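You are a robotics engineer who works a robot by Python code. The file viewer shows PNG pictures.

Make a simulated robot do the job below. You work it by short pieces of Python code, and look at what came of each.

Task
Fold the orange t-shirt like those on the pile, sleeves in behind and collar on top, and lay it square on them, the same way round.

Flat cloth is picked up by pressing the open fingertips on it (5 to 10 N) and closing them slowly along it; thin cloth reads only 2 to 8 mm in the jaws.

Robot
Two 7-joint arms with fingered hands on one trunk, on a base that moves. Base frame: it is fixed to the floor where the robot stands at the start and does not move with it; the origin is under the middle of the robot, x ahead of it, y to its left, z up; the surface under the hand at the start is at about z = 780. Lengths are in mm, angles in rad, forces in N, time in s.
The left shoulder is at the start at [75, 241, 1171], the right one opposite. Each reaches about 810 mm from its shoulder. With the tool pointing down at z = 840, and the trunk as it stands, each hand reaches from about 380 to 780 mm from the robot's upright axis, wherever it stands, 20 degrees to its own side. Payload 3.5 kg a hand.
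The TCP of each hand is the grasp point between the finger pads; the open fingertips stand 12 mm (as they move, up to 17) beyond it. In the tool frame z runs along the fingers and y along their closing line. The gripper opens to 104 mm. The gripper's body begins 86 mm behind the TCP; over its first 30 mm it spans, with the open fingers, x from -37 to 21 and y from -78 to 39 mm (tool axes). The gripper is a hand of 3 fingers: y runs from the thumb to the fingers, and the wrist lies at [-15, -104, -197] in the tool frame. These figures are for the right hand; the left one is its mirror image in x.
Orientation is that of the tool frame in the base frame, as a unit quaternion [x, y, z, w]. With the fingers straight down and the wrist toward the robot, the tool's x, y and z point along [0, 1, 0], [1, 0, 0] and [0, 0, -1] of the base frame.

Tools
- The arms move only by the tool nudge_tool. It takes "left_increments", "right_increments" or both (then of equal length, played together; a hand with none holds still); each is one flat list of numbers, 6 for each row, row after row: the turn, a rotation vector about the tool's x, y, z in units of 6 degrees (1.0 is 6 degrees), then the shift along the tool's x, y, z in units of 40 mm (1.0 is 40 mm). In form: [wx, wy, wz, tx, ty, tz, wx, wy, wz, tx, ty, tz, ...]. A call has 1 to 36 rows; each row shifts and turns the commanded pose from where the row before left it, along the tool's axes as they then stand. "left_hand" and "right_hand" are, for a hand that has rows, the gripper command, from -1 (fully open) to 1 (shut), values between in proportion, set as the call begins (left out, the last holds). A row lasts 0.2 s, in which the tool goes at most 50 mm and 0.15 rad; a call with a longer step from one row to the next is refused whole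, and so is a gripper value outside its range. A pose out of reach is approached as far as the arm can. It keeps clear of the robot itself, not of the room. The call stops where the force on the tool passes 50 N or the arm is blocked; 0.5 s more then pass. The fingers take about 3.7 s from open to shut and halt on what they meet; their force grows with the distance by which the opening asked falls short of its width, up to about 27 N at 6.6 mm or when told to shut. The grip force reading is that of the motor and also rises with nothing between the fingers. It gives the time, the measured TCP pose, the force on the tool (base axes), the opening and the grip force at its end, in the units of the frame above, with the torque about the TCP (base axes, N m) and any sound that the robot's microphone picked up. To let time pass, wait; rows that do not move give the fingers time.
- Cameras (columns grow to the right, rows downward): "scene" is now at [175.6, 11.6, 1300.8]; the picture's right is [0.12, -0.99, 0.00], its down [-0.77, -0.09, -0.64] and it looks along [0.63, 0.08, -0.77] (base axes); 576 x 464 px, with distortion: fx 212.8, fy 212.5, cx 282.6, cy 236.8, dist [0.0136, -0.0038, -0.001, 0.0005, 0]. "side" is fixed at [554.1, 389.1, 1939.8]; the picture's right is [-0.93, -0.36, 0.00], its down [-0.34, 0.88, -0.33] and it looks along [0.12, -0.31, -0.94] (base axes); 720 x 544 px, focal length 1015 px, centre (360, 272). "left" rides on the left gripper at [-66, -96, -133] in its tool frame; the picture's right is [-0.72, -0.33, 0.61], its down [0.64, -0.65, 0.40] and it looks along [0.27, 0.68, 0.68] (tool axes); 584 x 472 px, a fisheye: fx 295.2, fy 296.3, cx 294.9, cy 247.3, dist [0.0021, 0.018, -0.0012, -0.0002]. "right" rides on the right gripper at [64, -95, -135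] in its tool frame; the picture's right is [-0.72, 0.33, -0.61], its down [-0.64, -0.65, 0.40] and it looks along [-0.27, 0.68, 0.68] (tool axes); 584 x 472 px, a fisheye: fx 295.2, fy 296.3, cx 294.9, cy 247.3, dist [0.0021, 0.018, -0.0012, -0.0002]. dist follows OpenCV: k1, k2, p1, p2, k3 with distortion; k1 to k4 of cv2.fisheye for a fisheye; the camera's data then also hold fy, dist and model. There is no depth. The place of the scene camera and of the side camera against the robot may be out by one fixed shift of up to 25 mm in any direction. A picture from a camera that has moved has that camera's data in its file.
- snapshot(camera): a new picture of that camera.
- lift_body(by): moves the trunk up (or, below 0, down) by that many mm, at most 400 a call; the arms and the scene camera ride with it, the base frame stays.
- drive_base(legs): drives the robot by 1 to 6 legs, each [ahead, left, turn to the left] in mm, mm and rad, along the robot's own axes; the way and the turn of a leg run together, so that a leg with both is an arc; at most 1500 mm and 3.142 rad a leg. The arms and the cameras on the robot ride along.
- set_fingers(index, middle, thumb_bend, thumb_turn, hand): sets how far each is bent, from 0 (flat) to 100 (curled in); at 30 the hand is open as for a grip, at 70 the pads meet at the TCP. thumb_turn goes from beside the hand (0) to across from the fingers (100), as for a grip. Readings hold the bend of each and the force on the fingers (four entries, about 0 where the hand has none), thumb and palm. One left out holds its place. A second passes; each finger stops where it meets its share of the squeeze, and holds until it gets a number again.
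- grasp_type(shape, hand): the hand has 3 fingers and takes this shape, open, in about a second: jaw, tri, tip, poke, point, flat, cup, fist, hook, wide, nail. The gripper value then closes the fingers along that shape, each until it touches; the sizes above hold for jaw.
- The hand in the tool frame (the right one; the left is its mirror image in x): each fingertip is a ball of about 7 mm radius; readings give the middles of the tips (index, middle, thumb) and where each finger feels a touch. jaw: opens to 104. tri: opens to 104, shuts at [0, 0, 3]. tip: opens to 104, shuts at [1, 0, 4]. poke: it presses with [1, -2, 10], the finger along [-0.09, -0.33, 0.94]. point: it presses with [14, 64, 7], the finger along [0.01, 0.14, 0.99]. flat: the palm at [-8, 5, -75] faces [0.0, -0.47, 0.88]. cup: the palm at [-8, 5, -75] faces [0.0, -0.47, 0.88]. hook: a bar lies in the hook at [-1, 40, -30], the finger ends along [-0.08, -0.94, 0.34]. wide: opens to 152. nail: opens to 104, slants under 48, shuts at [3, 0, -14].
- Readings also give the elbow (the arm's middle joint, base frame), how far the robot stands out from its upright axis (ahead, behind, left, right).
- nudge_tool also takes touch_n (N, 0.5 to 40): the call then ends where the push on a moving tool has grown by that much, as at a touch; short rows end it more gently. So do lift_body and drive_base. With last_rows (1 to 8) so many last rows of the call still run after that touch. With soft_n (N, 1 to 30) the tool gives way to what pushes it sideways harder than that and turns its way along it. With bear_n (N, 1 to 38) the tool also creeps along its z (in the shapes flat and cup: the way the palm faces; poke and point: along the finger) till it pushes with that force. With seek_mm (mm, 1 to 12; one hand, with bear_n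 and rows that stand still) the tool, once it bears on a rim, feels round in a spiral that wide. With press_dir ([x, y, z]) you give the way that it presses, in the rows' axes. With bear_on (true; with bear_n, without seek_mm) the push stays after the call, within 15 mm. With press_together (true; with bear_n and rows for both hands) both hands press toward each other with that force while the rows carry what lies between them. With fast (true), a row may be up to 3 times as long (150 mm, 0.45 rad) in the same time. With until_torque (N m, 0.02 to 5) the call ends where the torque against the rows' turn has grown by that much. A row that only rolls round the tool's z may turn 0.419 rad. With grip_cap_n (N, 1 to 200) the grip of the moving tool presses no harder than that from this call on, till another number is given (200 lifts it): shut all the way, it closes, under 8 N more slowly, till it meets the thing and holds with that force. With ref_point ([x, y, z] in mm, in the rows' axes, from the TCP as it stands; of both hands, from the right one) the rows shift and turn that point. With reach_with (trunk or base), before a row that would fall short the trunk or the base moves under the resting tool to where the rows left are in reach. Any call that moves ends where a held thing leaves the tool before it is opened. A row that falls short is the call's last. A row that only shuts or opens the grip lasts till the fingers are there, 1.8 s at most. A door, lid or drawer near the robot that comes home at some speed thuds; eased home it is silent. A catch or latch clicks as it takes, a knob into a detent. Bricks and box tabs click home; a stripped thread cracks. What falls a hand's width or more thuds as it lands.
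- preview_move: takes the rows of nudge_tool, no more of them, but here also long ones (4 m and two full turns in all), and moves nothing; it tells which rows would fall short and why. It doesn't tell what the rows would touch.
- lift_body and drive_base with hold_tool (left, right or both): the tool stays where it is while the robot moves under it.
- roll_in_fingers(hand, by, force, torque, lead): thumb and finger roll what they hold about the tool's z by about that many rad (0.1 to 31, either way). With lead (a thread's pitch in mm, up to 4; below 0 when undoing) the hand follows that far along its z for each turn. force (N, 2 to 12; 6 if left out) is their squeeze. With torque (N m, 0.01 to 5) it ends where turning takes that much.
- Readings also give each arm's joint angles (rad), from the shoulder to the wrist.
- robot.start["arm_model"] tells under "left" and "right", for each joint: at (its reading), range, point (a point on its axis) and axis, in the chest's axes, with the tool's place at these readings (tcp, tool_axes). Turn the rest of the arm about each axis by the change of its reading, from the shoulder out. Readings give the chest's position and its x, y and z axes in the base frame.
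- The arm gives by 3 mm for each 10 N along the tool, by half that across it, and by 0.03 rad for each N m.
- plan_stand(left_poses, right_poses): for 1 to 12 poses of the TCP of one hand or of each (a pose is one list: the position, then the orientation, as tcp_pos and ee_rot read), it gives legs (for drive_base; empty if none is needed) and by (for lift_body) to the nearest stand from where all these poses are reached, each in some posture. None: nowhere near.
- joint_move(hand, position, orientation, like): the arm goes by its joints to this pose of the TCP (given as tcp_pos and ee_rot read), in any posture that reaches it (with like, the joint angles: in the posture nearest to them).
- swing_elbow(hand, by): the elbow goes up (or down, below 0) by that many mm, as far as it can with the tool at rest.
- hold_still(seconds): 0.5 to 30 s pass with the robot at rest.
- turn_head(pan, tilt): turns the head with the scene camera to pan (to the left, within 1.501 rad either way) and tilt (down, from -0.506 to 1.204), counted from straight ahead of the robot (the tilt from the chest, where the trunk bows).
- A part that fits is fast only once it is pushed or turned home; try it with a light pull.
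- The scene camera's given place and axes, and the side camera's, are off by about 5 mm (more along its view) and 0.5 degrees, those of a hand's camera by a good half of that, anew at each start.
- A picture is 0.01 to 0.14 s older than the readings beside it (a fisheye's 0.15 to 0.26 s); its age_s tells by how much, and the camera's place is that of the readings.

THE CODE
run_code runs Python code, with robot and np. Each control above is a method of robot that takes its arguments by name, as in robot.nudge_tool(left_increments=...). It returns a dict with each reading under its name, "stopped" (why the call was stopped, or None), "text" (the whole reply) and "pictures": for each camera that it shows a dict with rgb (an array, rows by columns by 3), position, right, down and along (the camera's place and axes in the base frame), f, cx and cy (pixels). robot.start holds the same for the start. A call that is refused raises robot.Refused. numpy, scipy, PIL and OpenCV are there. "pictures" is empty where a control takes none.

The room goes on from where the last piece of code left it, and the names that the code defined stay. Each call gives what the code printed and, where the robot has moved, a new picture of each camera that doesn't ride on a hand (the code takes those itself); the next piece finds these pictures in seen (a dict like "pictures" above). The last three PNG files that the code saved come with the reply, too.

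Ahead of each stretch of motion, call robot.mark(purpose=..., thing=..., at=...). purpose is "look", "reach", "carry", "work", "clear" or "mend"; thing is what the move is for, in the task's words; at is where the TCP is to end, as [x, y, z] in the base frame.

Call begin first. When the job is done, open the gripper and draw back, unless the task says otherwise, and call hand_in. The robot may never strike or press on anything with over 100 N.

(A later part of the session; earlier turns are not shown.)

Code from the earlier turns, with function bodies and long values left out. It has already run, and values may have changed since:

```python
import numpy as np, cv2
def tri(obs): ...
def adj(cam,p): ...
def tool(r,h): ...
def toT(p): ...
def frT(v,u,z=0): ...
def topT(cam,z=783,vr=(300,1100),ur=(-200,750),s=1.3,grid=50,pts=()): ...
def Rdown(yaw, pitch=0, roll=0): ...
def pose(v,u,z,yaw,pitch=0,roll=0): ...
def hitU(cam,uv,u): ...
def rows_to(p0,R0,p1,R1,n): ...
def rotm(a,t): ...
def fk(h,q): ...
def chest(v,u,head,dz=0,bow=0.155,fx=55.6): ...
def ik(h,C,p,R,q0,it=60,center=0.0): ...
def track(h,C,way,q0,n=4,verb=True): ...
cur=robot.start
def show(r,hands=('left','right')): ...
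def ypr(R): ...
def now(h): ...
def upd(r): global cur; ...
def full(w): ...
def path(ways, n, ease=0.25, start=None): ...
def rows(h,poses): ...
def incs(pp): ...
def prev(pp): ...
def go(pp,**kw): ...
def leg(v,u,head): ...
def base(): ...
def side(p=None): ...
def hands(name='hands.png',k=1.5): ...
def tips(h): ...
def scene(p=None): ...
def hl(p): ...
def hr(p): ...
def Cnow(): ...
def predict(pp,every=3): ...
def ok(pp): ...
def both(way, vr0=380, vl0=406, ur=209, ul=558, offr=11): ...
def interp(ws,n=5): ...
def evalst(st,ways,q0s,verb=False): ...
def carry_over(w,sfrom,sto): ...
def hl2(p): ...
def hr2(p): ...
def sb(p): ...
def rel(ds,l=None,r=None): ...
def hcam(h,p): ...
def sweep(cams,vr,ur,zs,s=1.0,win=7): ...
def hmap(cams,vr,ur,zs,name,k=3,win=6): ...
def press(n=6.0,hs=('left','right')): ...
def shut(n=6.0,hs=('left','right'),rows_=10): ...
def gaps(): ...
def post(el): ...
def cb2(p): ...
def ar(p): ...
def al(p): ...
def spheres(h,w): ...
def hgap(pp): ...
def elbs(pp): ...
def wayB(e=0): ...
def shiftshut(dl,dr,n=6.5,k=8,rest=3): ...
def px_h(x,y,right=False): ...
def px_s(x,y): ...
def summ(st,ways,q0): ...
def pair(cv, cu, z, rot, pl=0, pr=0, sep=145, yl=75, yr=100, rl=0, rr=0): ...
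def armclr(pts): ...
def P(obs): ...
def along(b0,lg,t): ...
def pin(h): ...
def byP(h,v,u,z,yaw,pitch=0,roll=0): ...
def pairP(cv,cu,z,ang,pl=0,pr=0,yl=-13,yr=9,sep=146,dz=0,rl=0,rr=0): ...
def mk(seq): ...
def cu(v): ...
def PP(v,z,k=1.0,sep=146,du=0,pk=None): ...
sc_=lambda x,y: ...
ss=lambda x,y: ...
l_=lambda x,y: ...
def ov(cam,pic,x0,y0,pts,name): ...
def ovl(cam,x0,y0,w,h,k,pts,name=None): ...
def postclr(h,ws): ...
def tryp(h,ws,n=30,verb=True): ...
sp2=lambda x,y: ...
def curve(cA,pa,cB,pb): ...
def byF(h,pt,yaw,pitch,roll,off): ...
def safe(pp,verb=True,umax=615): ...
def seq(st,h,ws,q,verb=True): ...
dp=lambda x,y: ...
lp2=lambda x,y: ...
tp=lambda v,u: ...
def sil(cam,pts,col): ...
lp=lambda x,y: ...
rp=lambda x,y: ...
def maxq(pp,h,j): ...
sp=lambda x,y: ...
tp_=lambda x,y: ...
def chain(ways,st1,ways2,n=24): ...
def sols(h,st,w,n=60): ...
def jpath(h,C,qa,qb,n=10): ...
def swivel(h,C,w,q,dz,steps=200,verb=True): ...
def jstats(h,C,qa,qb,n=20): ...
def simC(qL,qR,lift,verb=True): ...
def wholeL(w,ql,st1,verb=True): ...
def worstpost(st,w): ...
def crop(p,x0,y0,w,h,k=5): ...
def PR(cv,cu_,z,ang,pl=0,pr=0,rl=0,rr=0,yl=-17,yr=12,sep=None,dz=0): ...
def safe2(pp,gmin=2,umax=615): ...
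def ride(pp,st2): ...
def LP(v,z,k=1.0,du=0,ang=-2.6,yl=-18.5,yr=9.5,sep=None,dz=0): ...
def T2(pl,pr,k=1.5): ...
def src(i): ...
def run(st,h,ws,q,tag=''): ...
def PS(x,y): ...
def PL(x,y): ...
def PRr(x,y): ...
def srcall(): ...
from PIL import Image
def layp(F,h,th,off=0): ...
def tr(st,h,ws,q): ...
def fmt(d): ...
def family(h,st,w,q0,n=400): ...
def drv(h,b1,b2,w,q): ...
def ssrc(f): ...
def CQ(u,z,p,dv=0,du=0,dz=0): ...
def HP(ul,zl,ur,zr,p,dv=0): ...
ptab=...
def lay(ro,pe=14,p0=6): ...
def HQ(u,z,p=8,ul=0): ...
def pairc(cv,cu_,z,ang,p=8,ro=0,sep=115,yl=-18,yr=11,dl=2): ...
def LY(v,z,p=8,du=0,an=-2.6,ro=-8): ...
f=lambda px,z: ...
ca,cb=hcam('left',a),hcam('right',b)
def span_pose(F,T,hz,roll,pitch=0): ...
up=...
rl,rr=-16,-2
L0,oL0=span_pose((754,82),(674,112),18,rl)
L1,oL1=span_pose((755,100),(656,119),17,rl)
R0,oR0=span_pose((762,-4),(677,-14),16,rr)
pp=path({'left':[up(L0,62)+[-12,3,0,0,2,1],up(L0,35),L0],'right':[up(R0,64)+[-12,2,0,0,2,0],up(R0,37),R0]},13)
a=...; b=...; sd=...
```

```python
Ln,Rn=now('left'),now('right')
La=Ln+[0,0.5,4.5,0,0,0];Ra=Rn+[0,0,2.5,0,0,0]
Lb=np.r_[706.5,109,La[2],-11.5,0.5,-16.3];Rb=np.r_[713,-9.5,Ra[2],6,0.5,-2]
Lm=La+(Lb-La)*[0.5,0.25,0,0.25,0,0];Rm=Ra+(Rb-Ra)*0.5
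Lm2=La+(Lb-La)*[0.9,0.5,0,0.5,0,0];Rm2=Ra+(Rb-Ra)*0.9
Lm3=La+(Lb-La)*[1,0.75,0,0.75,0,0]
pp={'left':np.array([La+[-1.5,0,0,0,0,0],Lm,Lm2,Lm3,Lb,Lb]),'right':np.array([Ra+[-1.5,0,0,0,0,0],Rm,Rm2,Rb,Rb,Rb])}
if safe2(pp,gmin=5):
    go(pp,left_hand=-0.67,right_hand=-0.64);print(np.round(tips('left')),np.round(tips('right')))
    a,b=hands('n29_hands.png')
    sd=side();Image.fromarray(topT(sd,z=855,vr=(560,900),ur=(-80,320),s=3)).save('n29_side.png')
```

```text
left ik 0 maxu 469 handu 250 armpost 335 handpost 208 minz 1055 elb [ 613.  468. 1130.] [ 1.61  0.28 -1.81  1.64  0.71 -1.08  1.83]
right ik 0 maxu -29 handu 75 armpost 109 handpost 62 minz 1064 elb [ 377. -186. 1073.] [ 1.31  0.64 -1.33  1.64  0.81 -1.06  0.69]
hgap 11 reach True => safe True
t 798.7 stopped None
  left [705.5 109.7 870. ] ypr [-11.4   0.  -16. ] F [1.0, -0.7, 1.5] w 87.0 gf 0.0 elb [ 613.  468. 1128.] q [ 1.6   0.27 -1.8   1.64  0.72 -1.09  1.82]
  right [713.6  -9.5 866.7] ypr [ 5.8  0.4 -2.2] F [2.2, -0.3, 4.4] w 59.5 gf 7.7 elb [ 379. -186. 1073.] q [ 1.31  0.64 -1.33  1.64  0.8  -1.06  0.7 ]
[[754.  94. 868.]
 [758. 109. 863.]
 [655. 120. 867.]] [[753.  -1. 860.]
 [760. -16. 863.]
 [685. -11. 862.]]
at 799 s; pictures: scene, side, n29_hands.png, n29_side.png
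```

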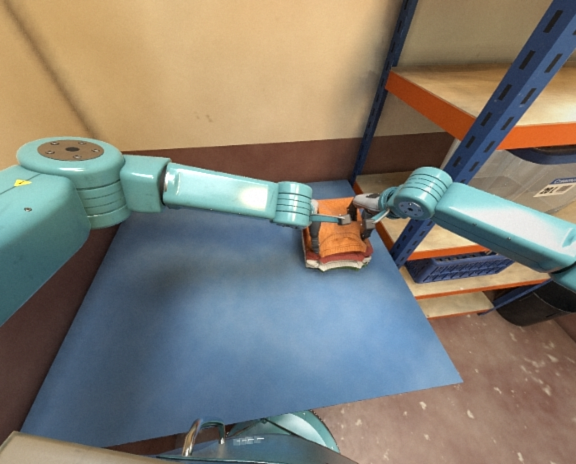

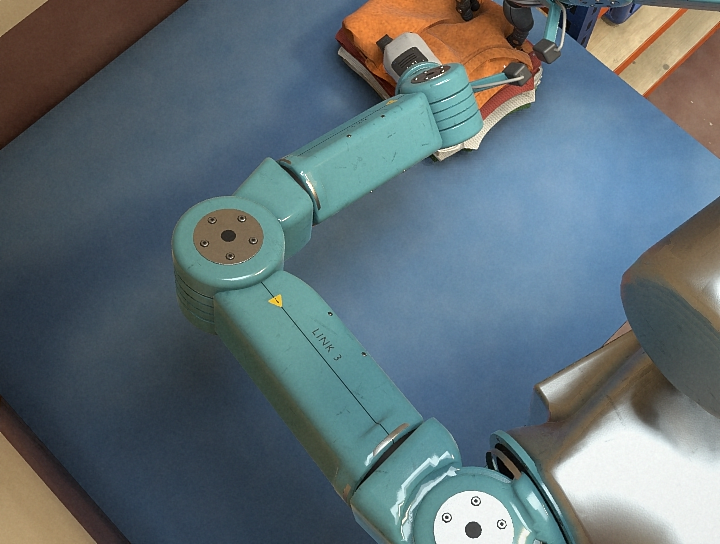

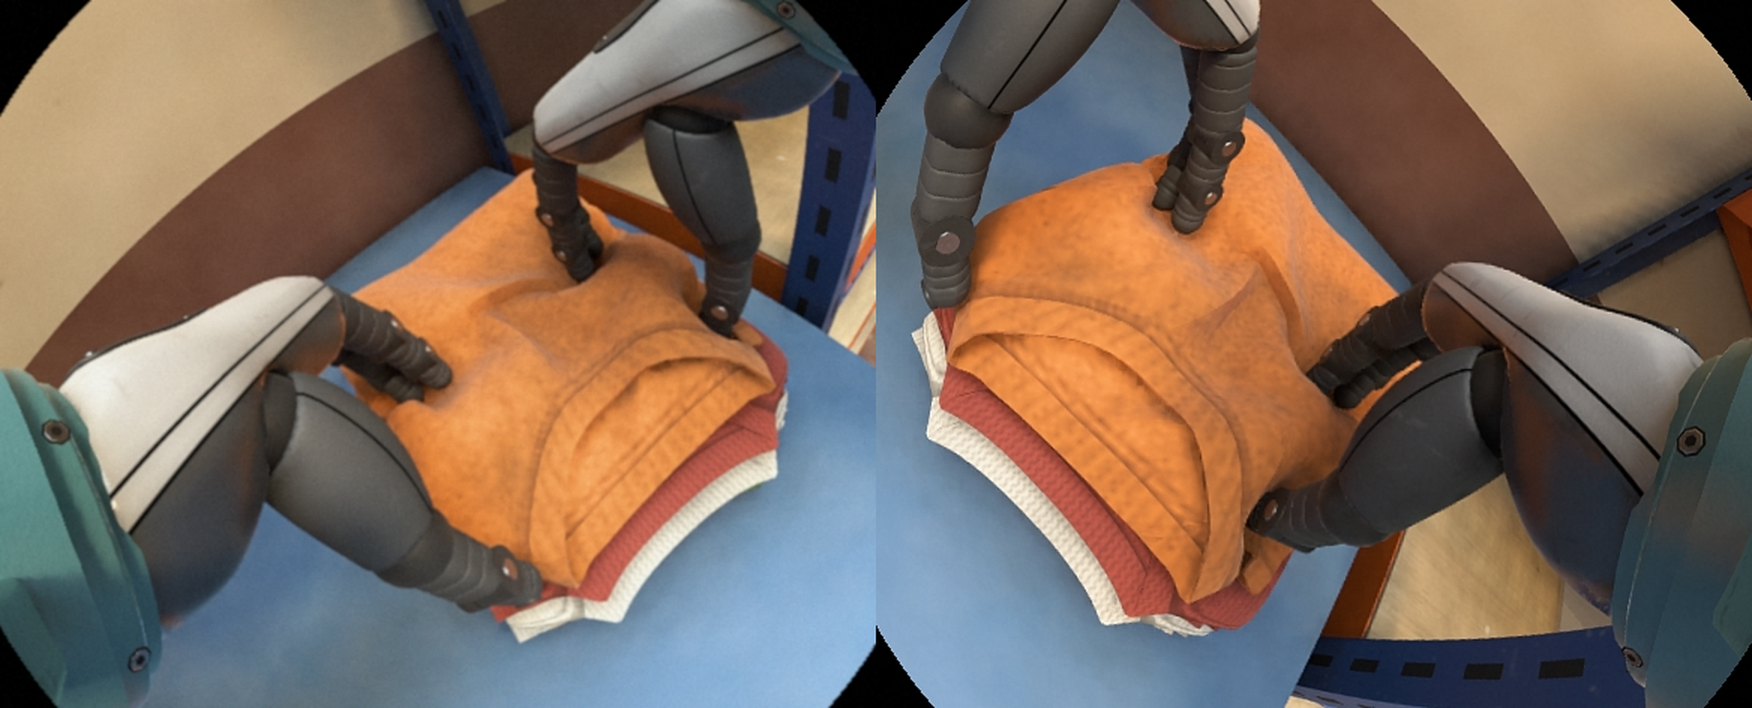

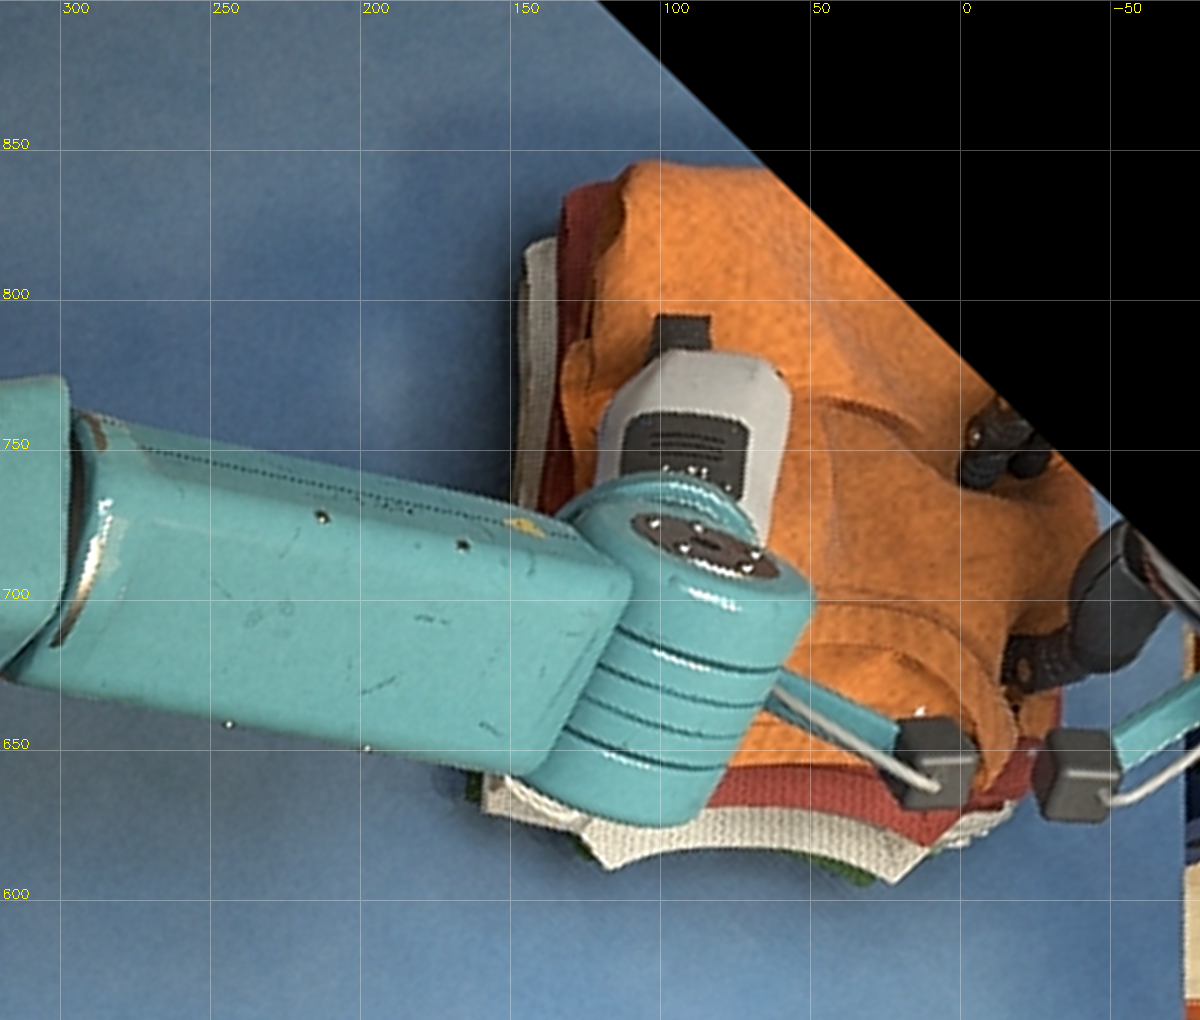

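```python
Rn=now('right')
pp={'right':np.array([Rn+[0,0,3,0,0,0],Rn+[-.5,0,4.5,0,0,0],Rn+[-1.5,0,4.5,0,0,0],Rn+[-2.5,0,4.5,0,0,0],Rn+[-3,0,4.5,0,0,0],Rn+[-3,0,4.5,0,0,0],Rn+[-3,0,4.5,0,0,0]])}
if safe2(pp,gmin=5):
    go(pp,right_hand=-0.7);print(np.round(tips('left')),np.round(tips('right')))
    a,b=hands('n30_hands.png')
    sd=side();Image.fromarray(topT(sd,z=855,vr=(560,900),ur=(-80,320),s=3)).save('n30_side.png')
```

```text
right ik 0 maxu -28 handu 76 armpost 112 handpost 65 minz 1067 elb [ 377. -188. 1075.] [ 1.31  0.65 -1.33  1.66  0.81 -1.08  0.7 ]
hgap 9 reach True => safe True
t 801.3 stopped None
  left [705.4 109.4 869.8] ypr [-11.4   0.  -16. ] F [1.0, -0.5, 1.6] w 86.4 gf 0.0 elb [ 613.  468. 1128.] q [ 1.6   0.27 -1.8   1.64  0.72 -1.09  1.82]
  right [709.2  -9.8 869.2] ypr [ 5.8  0.  -2.1] F [0.3, 0.3, 0.7] w 87.0 gf 0.0 elb [ 376. -188. 1074.] q [ 1.31  0.65 -1.33  1.66  0.81 -1.08  0.7 ]
[[754.  94. 867.]
 [758. 109. 863.]
 [655. 119. 867.]] [[759.   1. 864.]
 [762. -15. 866.]
 [657. -15. 866.]]
at 801 s; pictures: scene, side, n30_hands.png, n30_side.png
```

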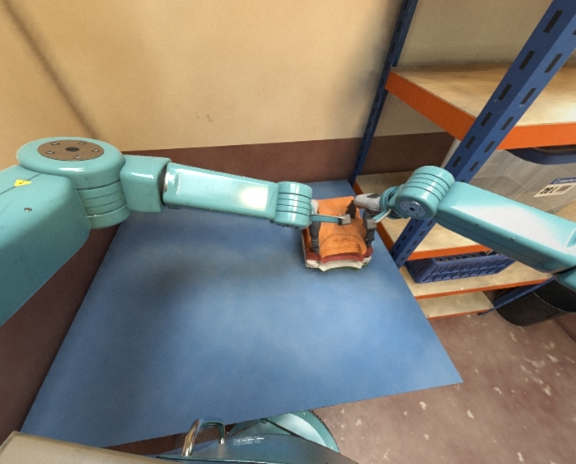

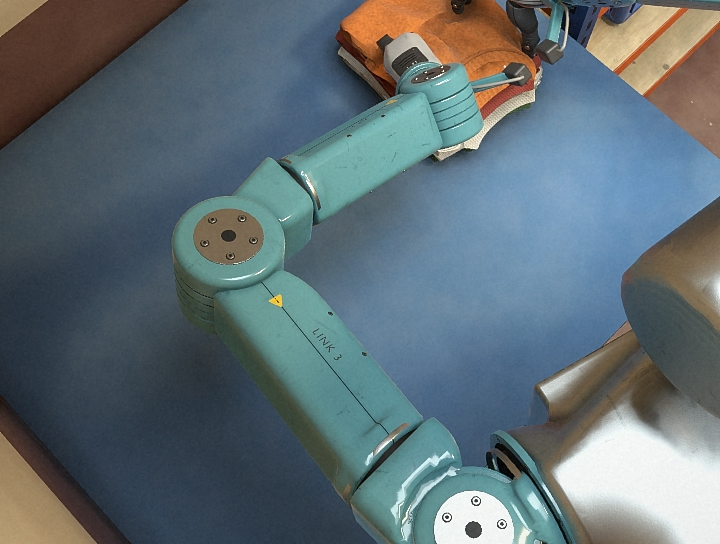

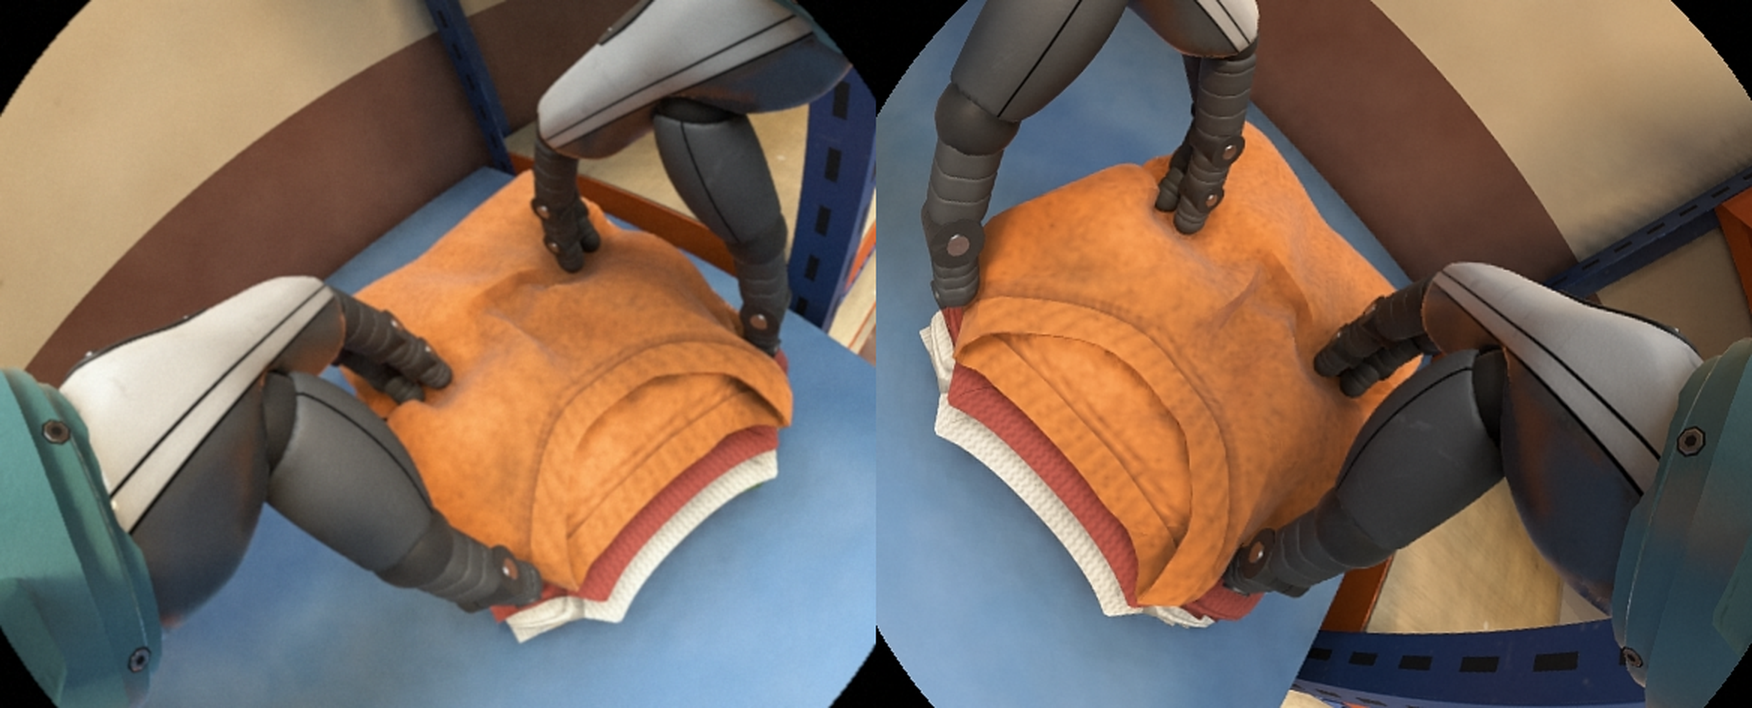

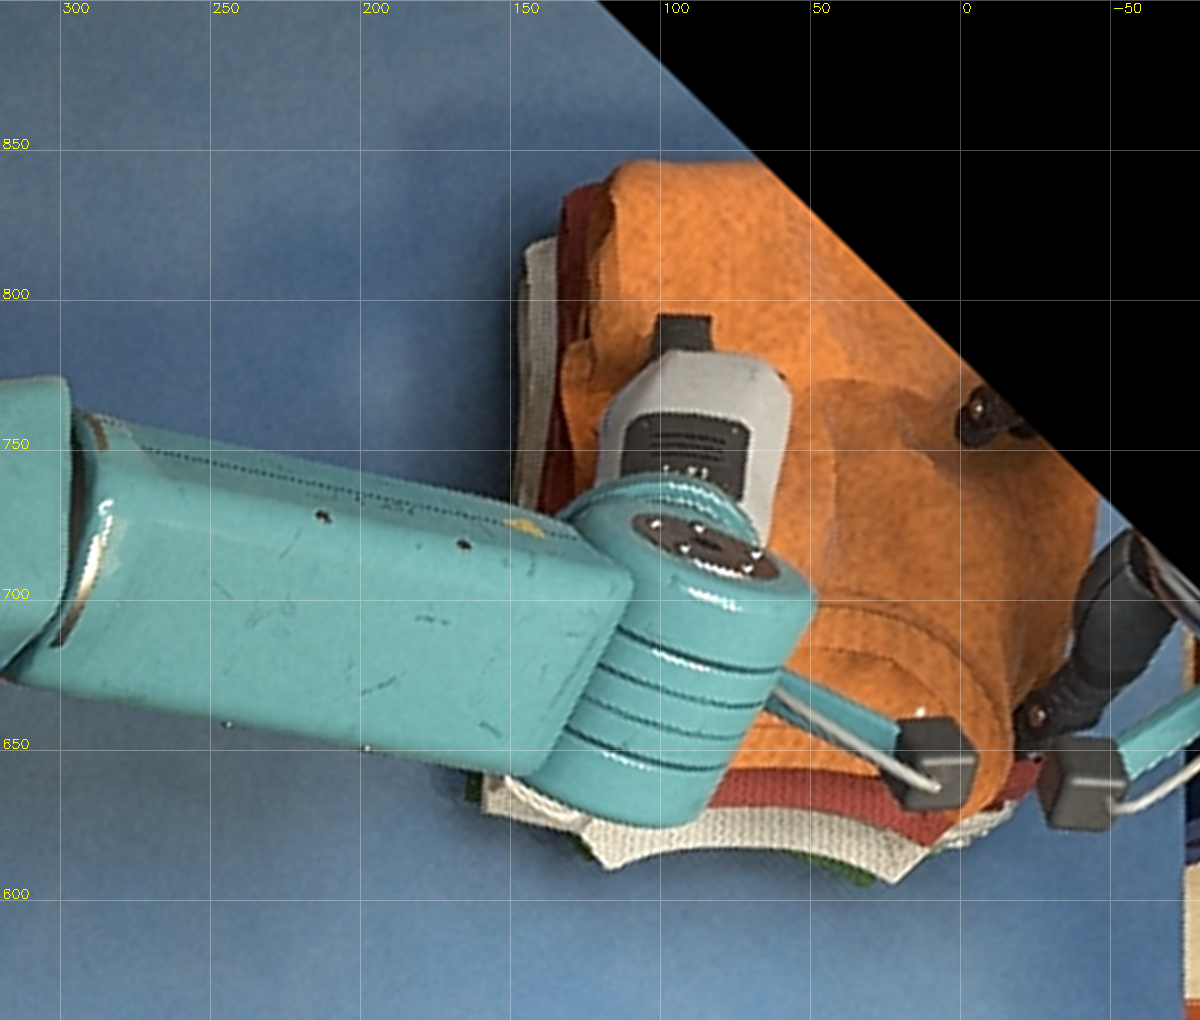

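```python
Ln,Rn=now('left'),now('right')
Le=np.r_[690,125,975,-20,0,-10];Re=np.r_[685,-2,975,9,0,-3]
robot.mark(purpose='clear',thing='orange t-shirt',at=[float(x) for x in frT(*Le[:3])])
pp=path({'left':[Ln+[0,0,35,0,0,0],Le],'right':[Rn+[0,0,35,0,0,0],Re]},10)
if safe2(pp,gmin=5):
    go(pp);a,b=hands('n31_hands.png')
    ca,cb=hcam('left',a),hcam('right',b)
    ptab(ca,cb,(620,860),(-60,140),836,np.arange(830,910,1.5),thr=0.5,win=6)
    Image.fromarray(np.hstack([topT(c,z=866,vr=(590,900),ur=(-90,170),s=3.3,grid=25) for c in(ca,cb)])).save('n31_rect.png')
    sd=side();Image.fromarray(topT(sd,z=855,vr=(560,900),ur=(-80,320),s=3)).save('n31_side.png')
```

```text
left ik 0 maxu 485 handu 257 armpost 334 handpost 223 minz 1060 elb [ 617.  485. 1199.] [ 1.83  0.33 -1.71  1.78  1.01 -1.2   1.57]
right ik 0 maxu -23 handu 79 armpost 113 handpost 66 minz 1072 elb [ 375. -204. 1121.] [ 1.48  0.71 -1.25  1.84  1.   -1.29  0.67]
hgap 9 reach True => safe True
t 803.9 stopped None
  left [691.2 125.1 974. ] ypr [-19.9   0.1 -10. ] F [0.2, -0.2, 0.2] w 87.0 gf 0.0 elb [ 616.  484. 1200.] q [ 1.83  0.33 -1.72  1.77  1.   -1.19  1.58]
  right [685.4  -2.2 975. ] ypr [ 8.8  0.1 -2.8] F [0.1, 0.7, -0.4] w 86.4 gf 0.0 elb [ 375. -204. 1122.] q [ 1.47  0.71 -1.25  1.83  0.99 -1.28  0.67]
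       130  115  100   85   70   55   40   25   10   -5  -20  -35  -50
 850    55    .   34    .    .   22   24   28   31    .   72    .   73
 835    43    .   49   46   34   30   30   33   36    .    .   34    .
 820     .    .    .    .   48   28   30   34   37   33    .   42   40
 805    40    .    .    .   40   34   30   34   37   37   40   37   33
 790    39   45   42   43   43   40   34   34   36   37   40   37   33
 775    16   43   36   43   45   42   37   37   37   36   33   37   31
 760     .   36   31   33   34   36   31   33   31   33   34   31   30
 745     .   42   34   31   33   36   31   36   33   36   39   31   28
 730    42   48   46   40   39   34   24   37   40   39   39   33   30
 715    39   45   48   43   40   33   24   30   39   40   36   27   24
 700    33   40   39   37   30   25   22   27   39   40   31    .    6
 685    30   36   31   30   27   19   24   31   39   39    .   10    .
 670    21   27   27   28   16   13   18   31   39   34   19    7    .
 655    -6   22   27   -4   -4   -6   -6   -6   36   30   22    3   -4
 640     .   27    4   10    .   21   21   18   33    .    .    .    .
 625    -3   -6    .    .    .    .   60    0   -6    .    .    .    .
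at 804 s; pictures: scene, side, n31_hands.png, n31_rect.png, n31_side.png
```

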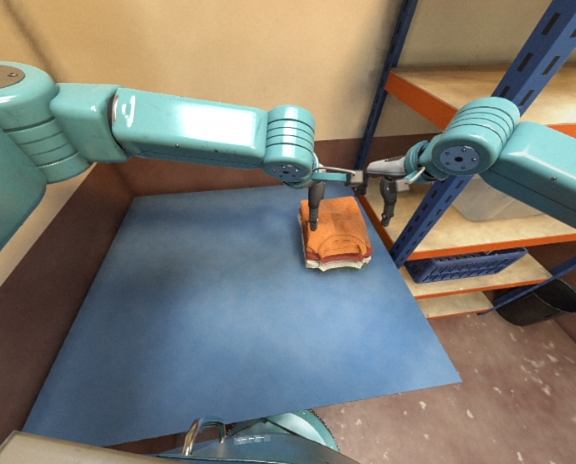

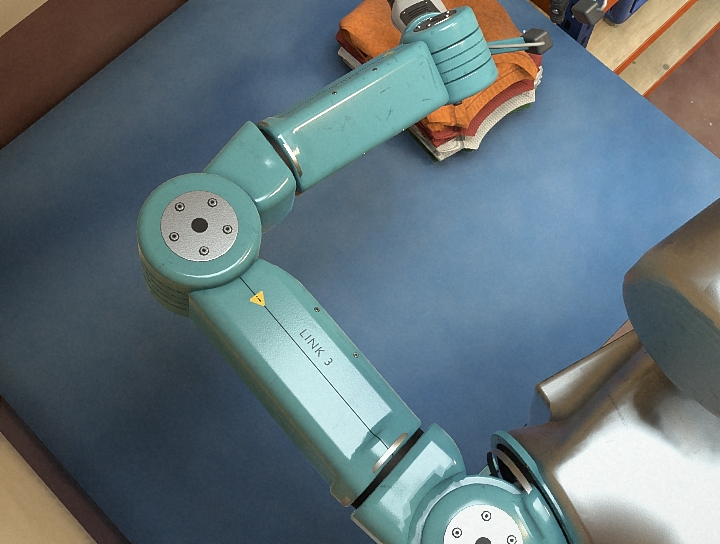

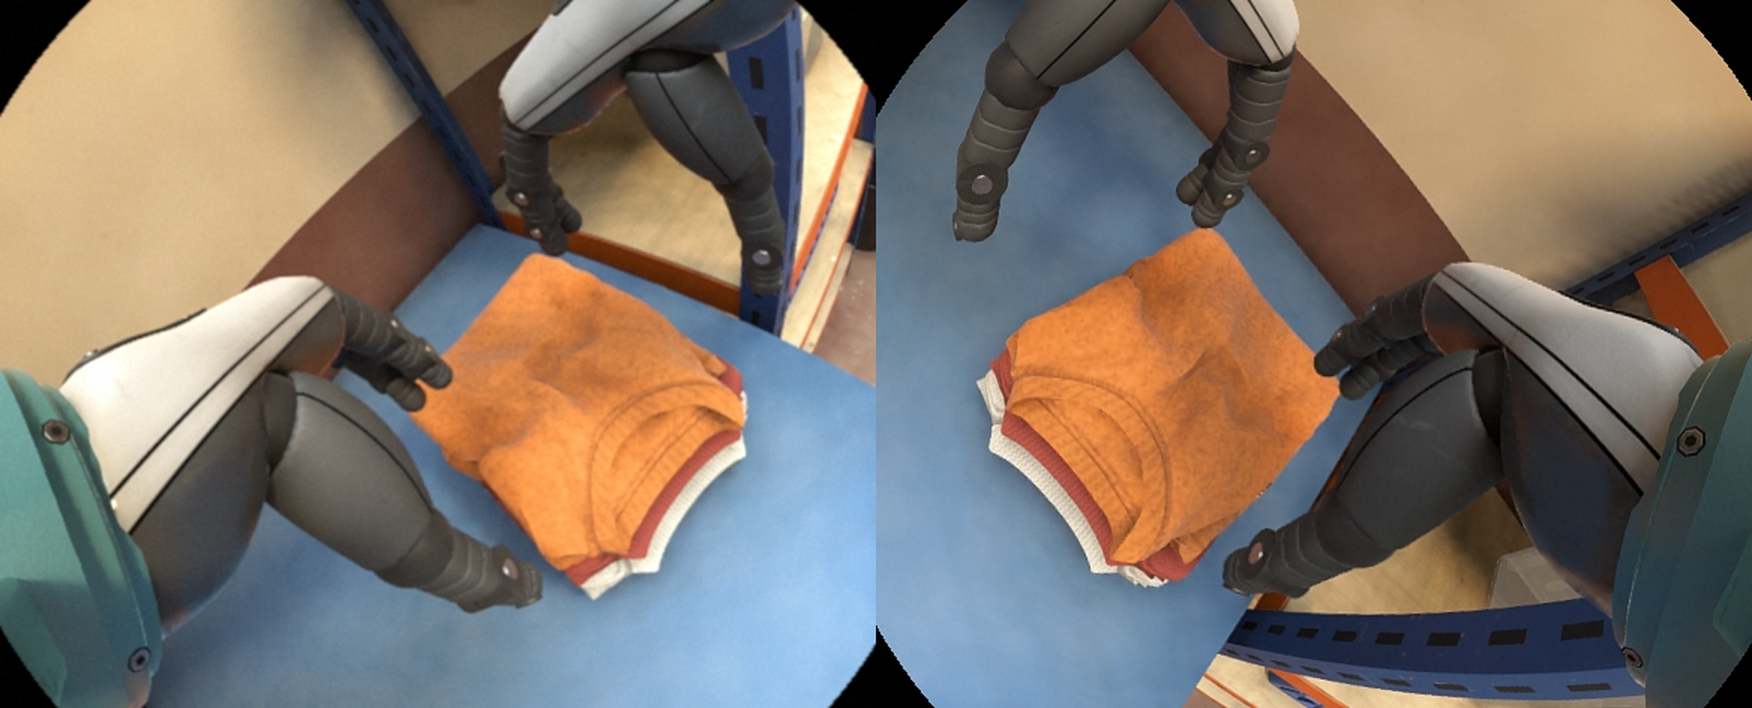

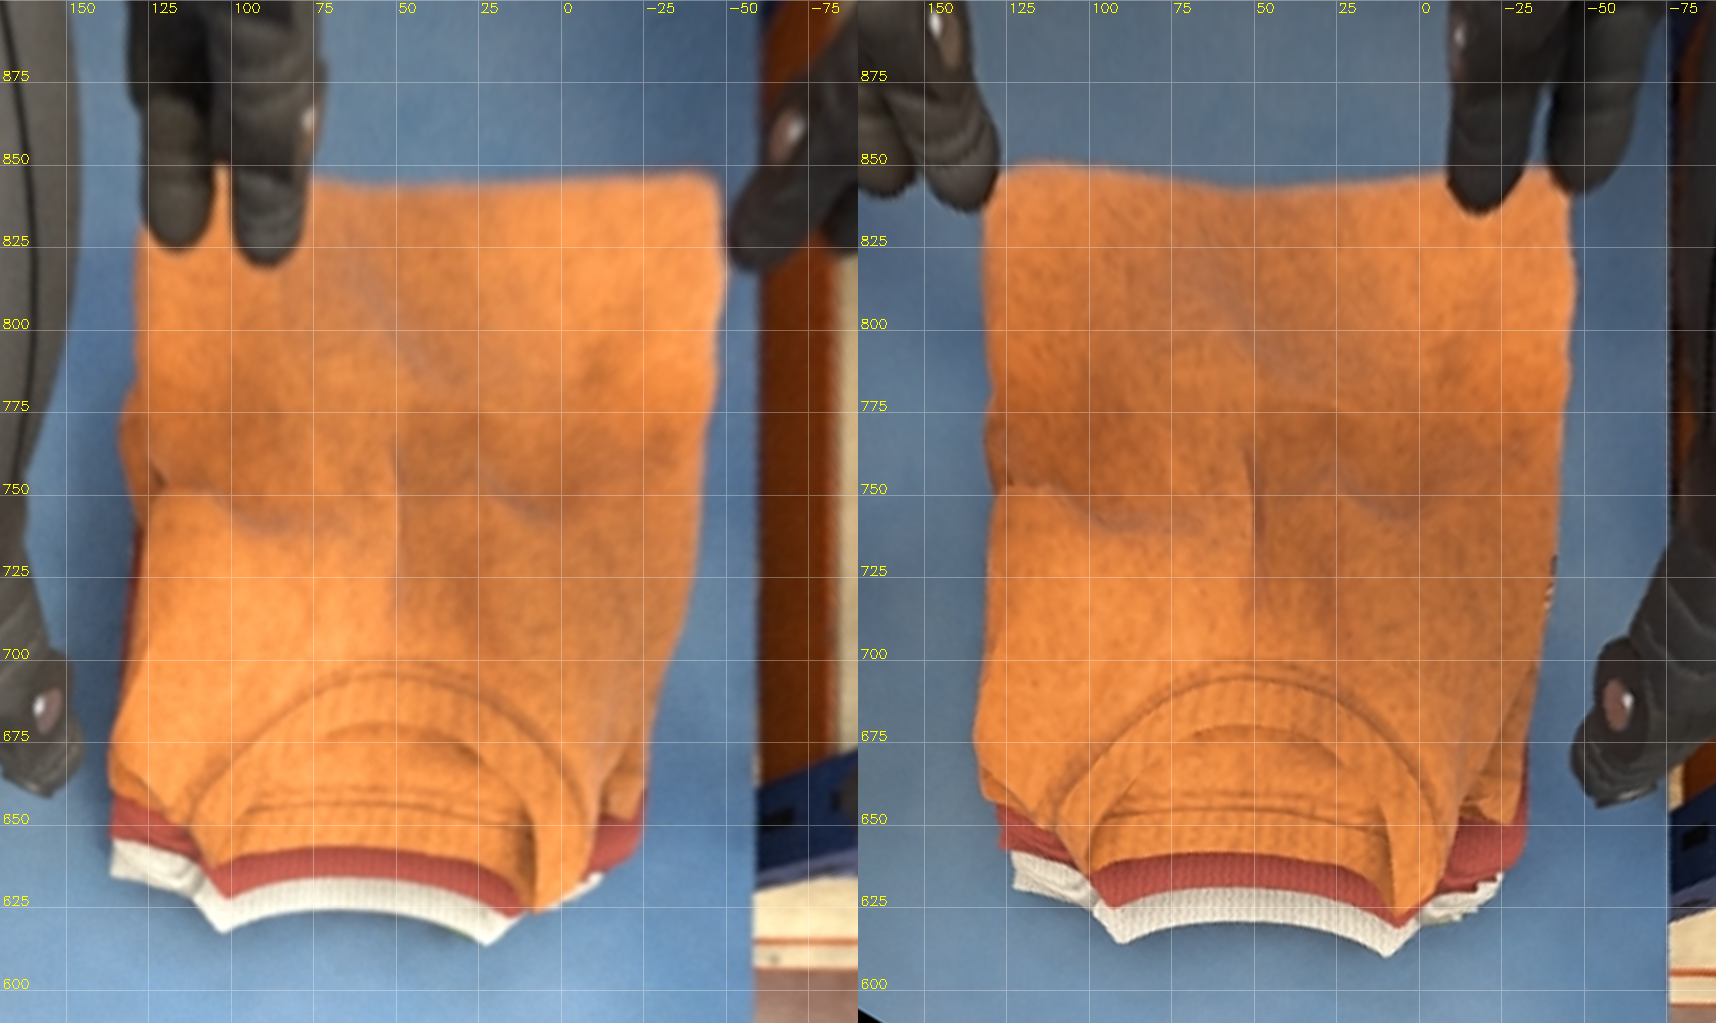

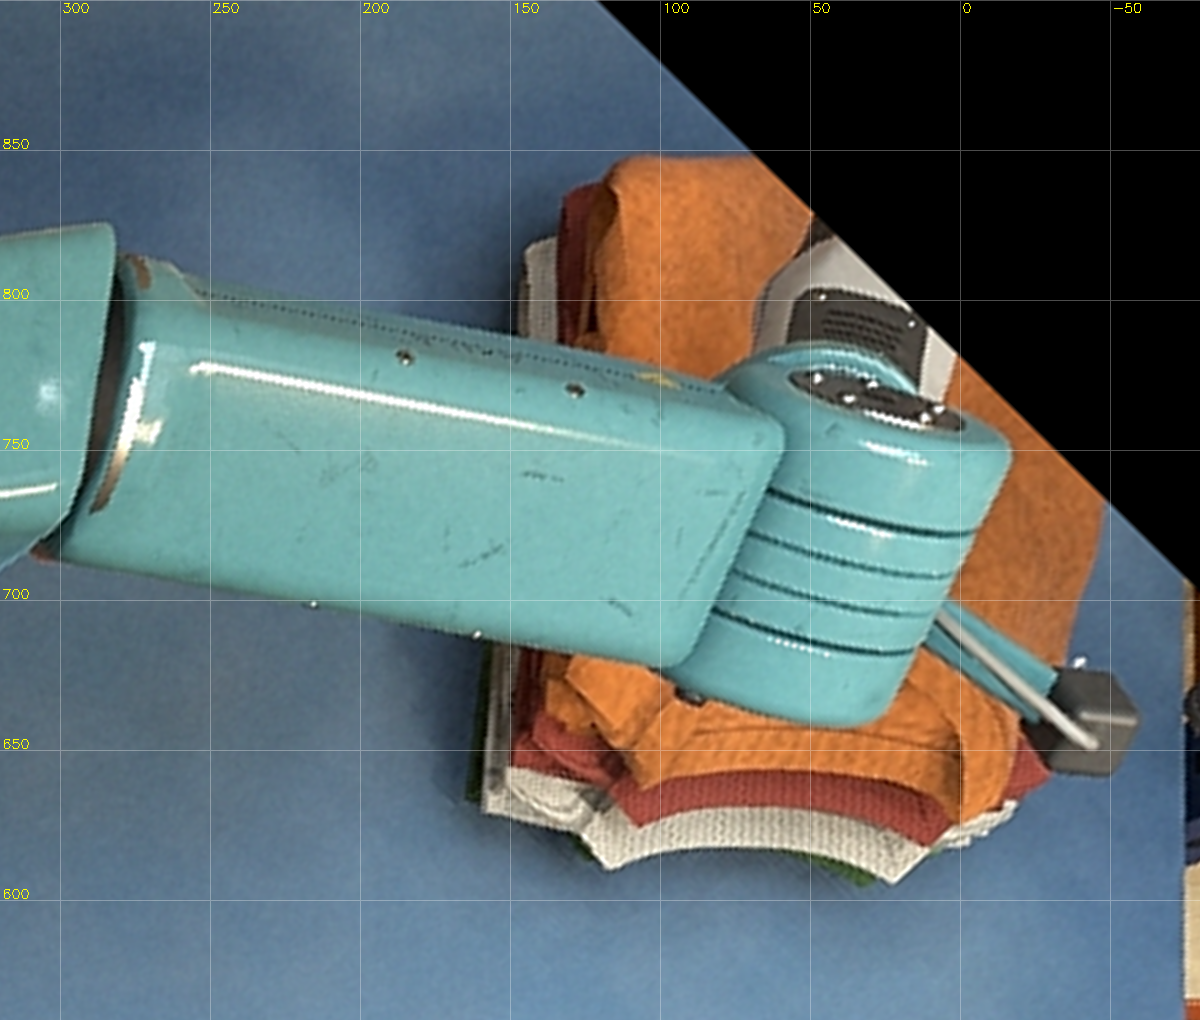

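```python
Le=np.r_[575,255,1000,-22,0,-3];Re=np.r_[550,30,1000,5,0,0]
robot.mark(purpose='clear',thing='orange t-shirt',at=[float(x) for x in frT(*Le[:3])])
pp=path({'left':[Le],'right':[Re]},10)
if safe2(pp,gmin=5):
    go(pp,left_hand=-1,right_hand=-1)
    sd=side();Image.fromarray(crop(sd,320,0,240,180,5)).save('n32_side.png')
    sc=scene();Image.fromarray(crop(sc,280,180,110,105,9)).save('n32_sc.png')
    a,b=hands('n32_hands.png')
```

```text
left ik 0 maxu 571 handu 367 armpost 350 handpost 236 minz 1167 elb [ 601.  571. 1236.] [ 1.97  0.61 -1.71  2.47  1.05 -1.49  1.81]
right ik 0 maxu 6 handu 112 armpost 133 handpost 85 minz 1122 elb [ 325. -238. 1132.] [ 1.46  0.91 -1.19  2.41  1.02 -1.51  1.07]
hgap 24 reach True => safe True
t 806.4 stopped None
  left [ 575.1  255.7 1000.8] ypr [-21.9  -0.1  -3. ] F [0.0, -0.7, 0.0] w 103.0 gf 0.0 elb [ 601.  572. 1234.] q [ 1.96  0.62 -1.7   2.47  1.06 -1.49  1.8 ]
  right [ 549.8   29.4 1000.4] ypr [ 5.5 -0.1 -0.3] F [0.6, 0.2, 0.3] w 101.0 gf 0.0 elb [ 325. -238. 1135.] q [ 1.48  0.91 -1.2   2.41  1.03 -1.5   1.07]
at 806 s; pictures: scene, side, n32_side.png, n32_sc.png, n32_hands.png
```

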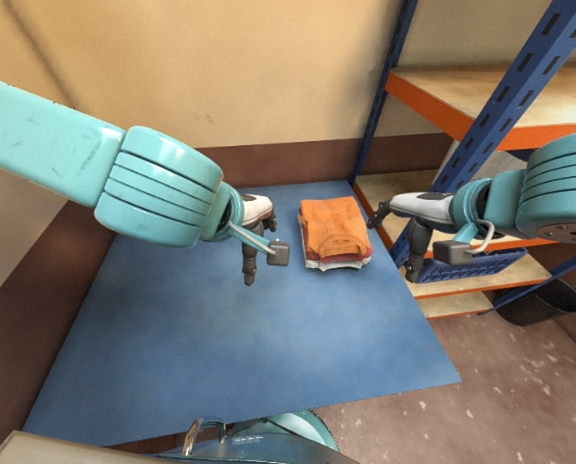

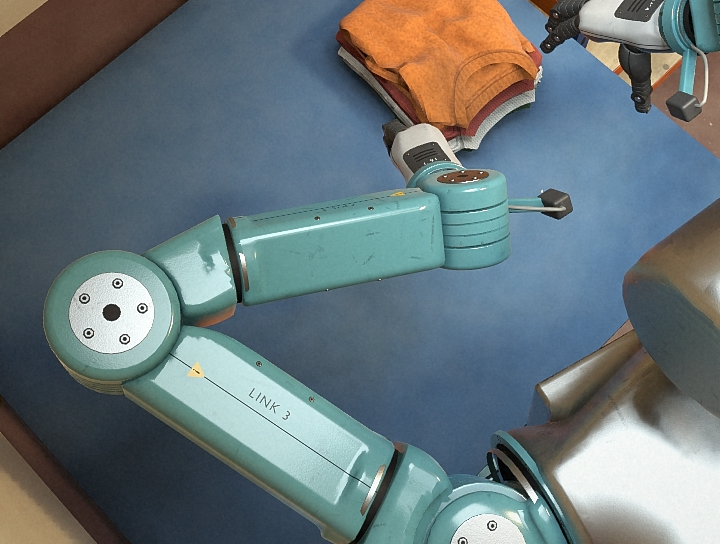

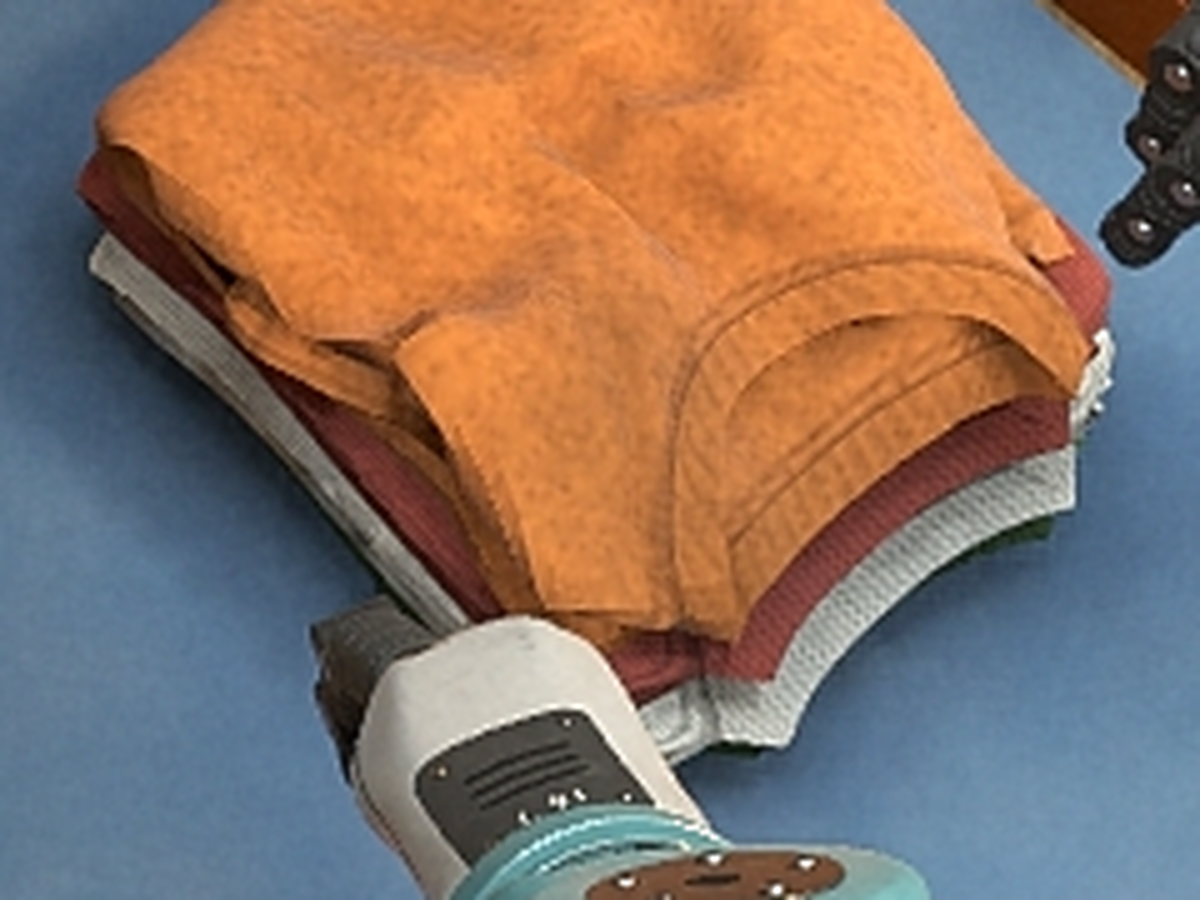

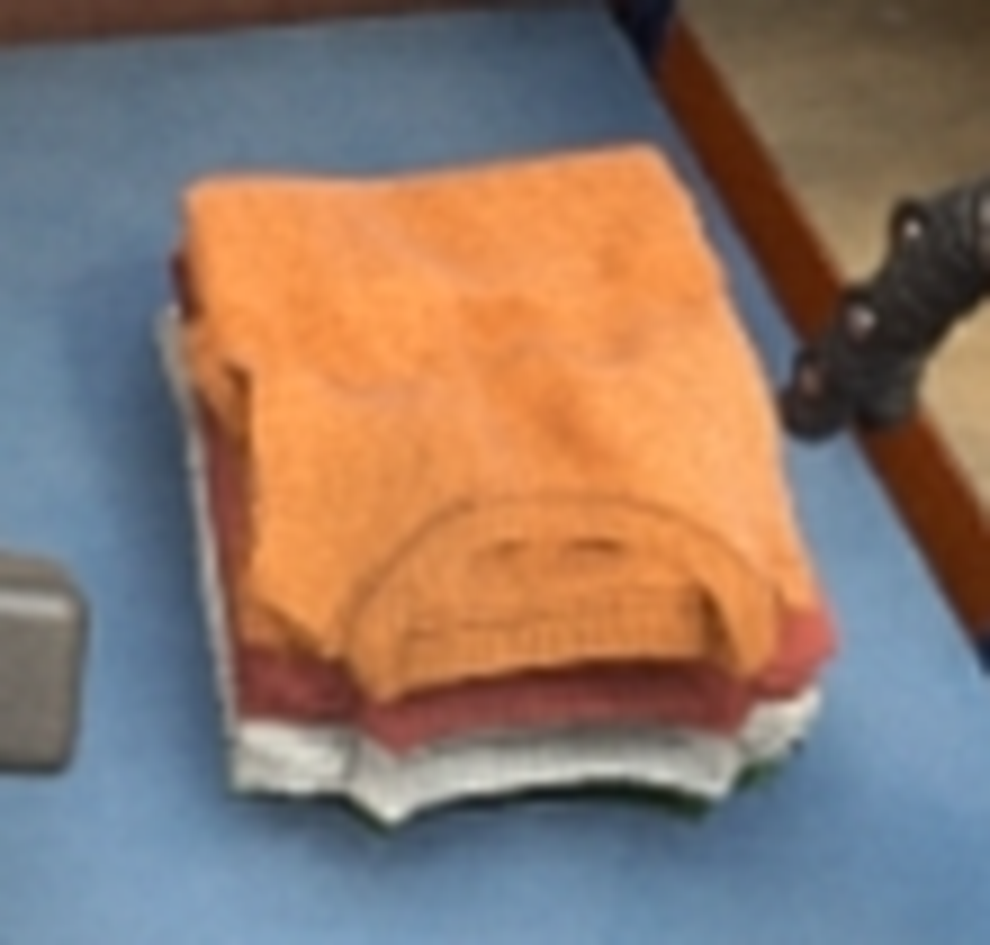

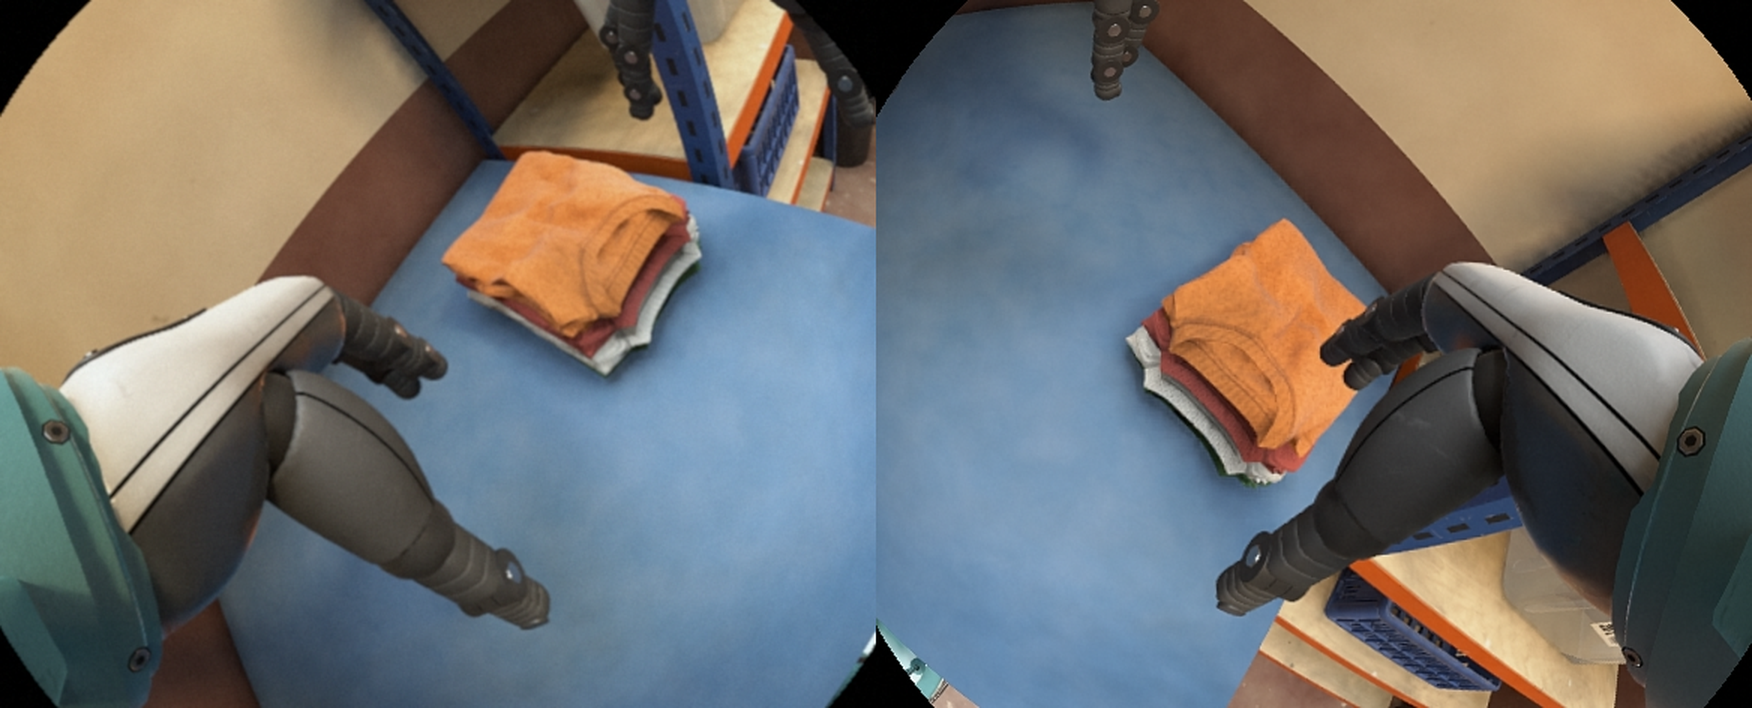

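```python
s0=robot.start['pictures']['side'];s1=robot.snapshot(camera='side')['pictures']['side']
A_=crop(s0,320,0,240,180,4);B_=crop(s1,320,0,240,180,4)
for im in(A_,B_):
    for p in[(91,262),(792,745),(1075,510),(1075,448)]: cv2.circle(im,(int(p[0]*.8),int(p[1]*.8)),4,(0,255,0),1)
Image.fromarray(np.hstack([A_,B_])).save('n33_cmp.png')
```

```text
at 806 s; pictures: n33_cmp.png
```

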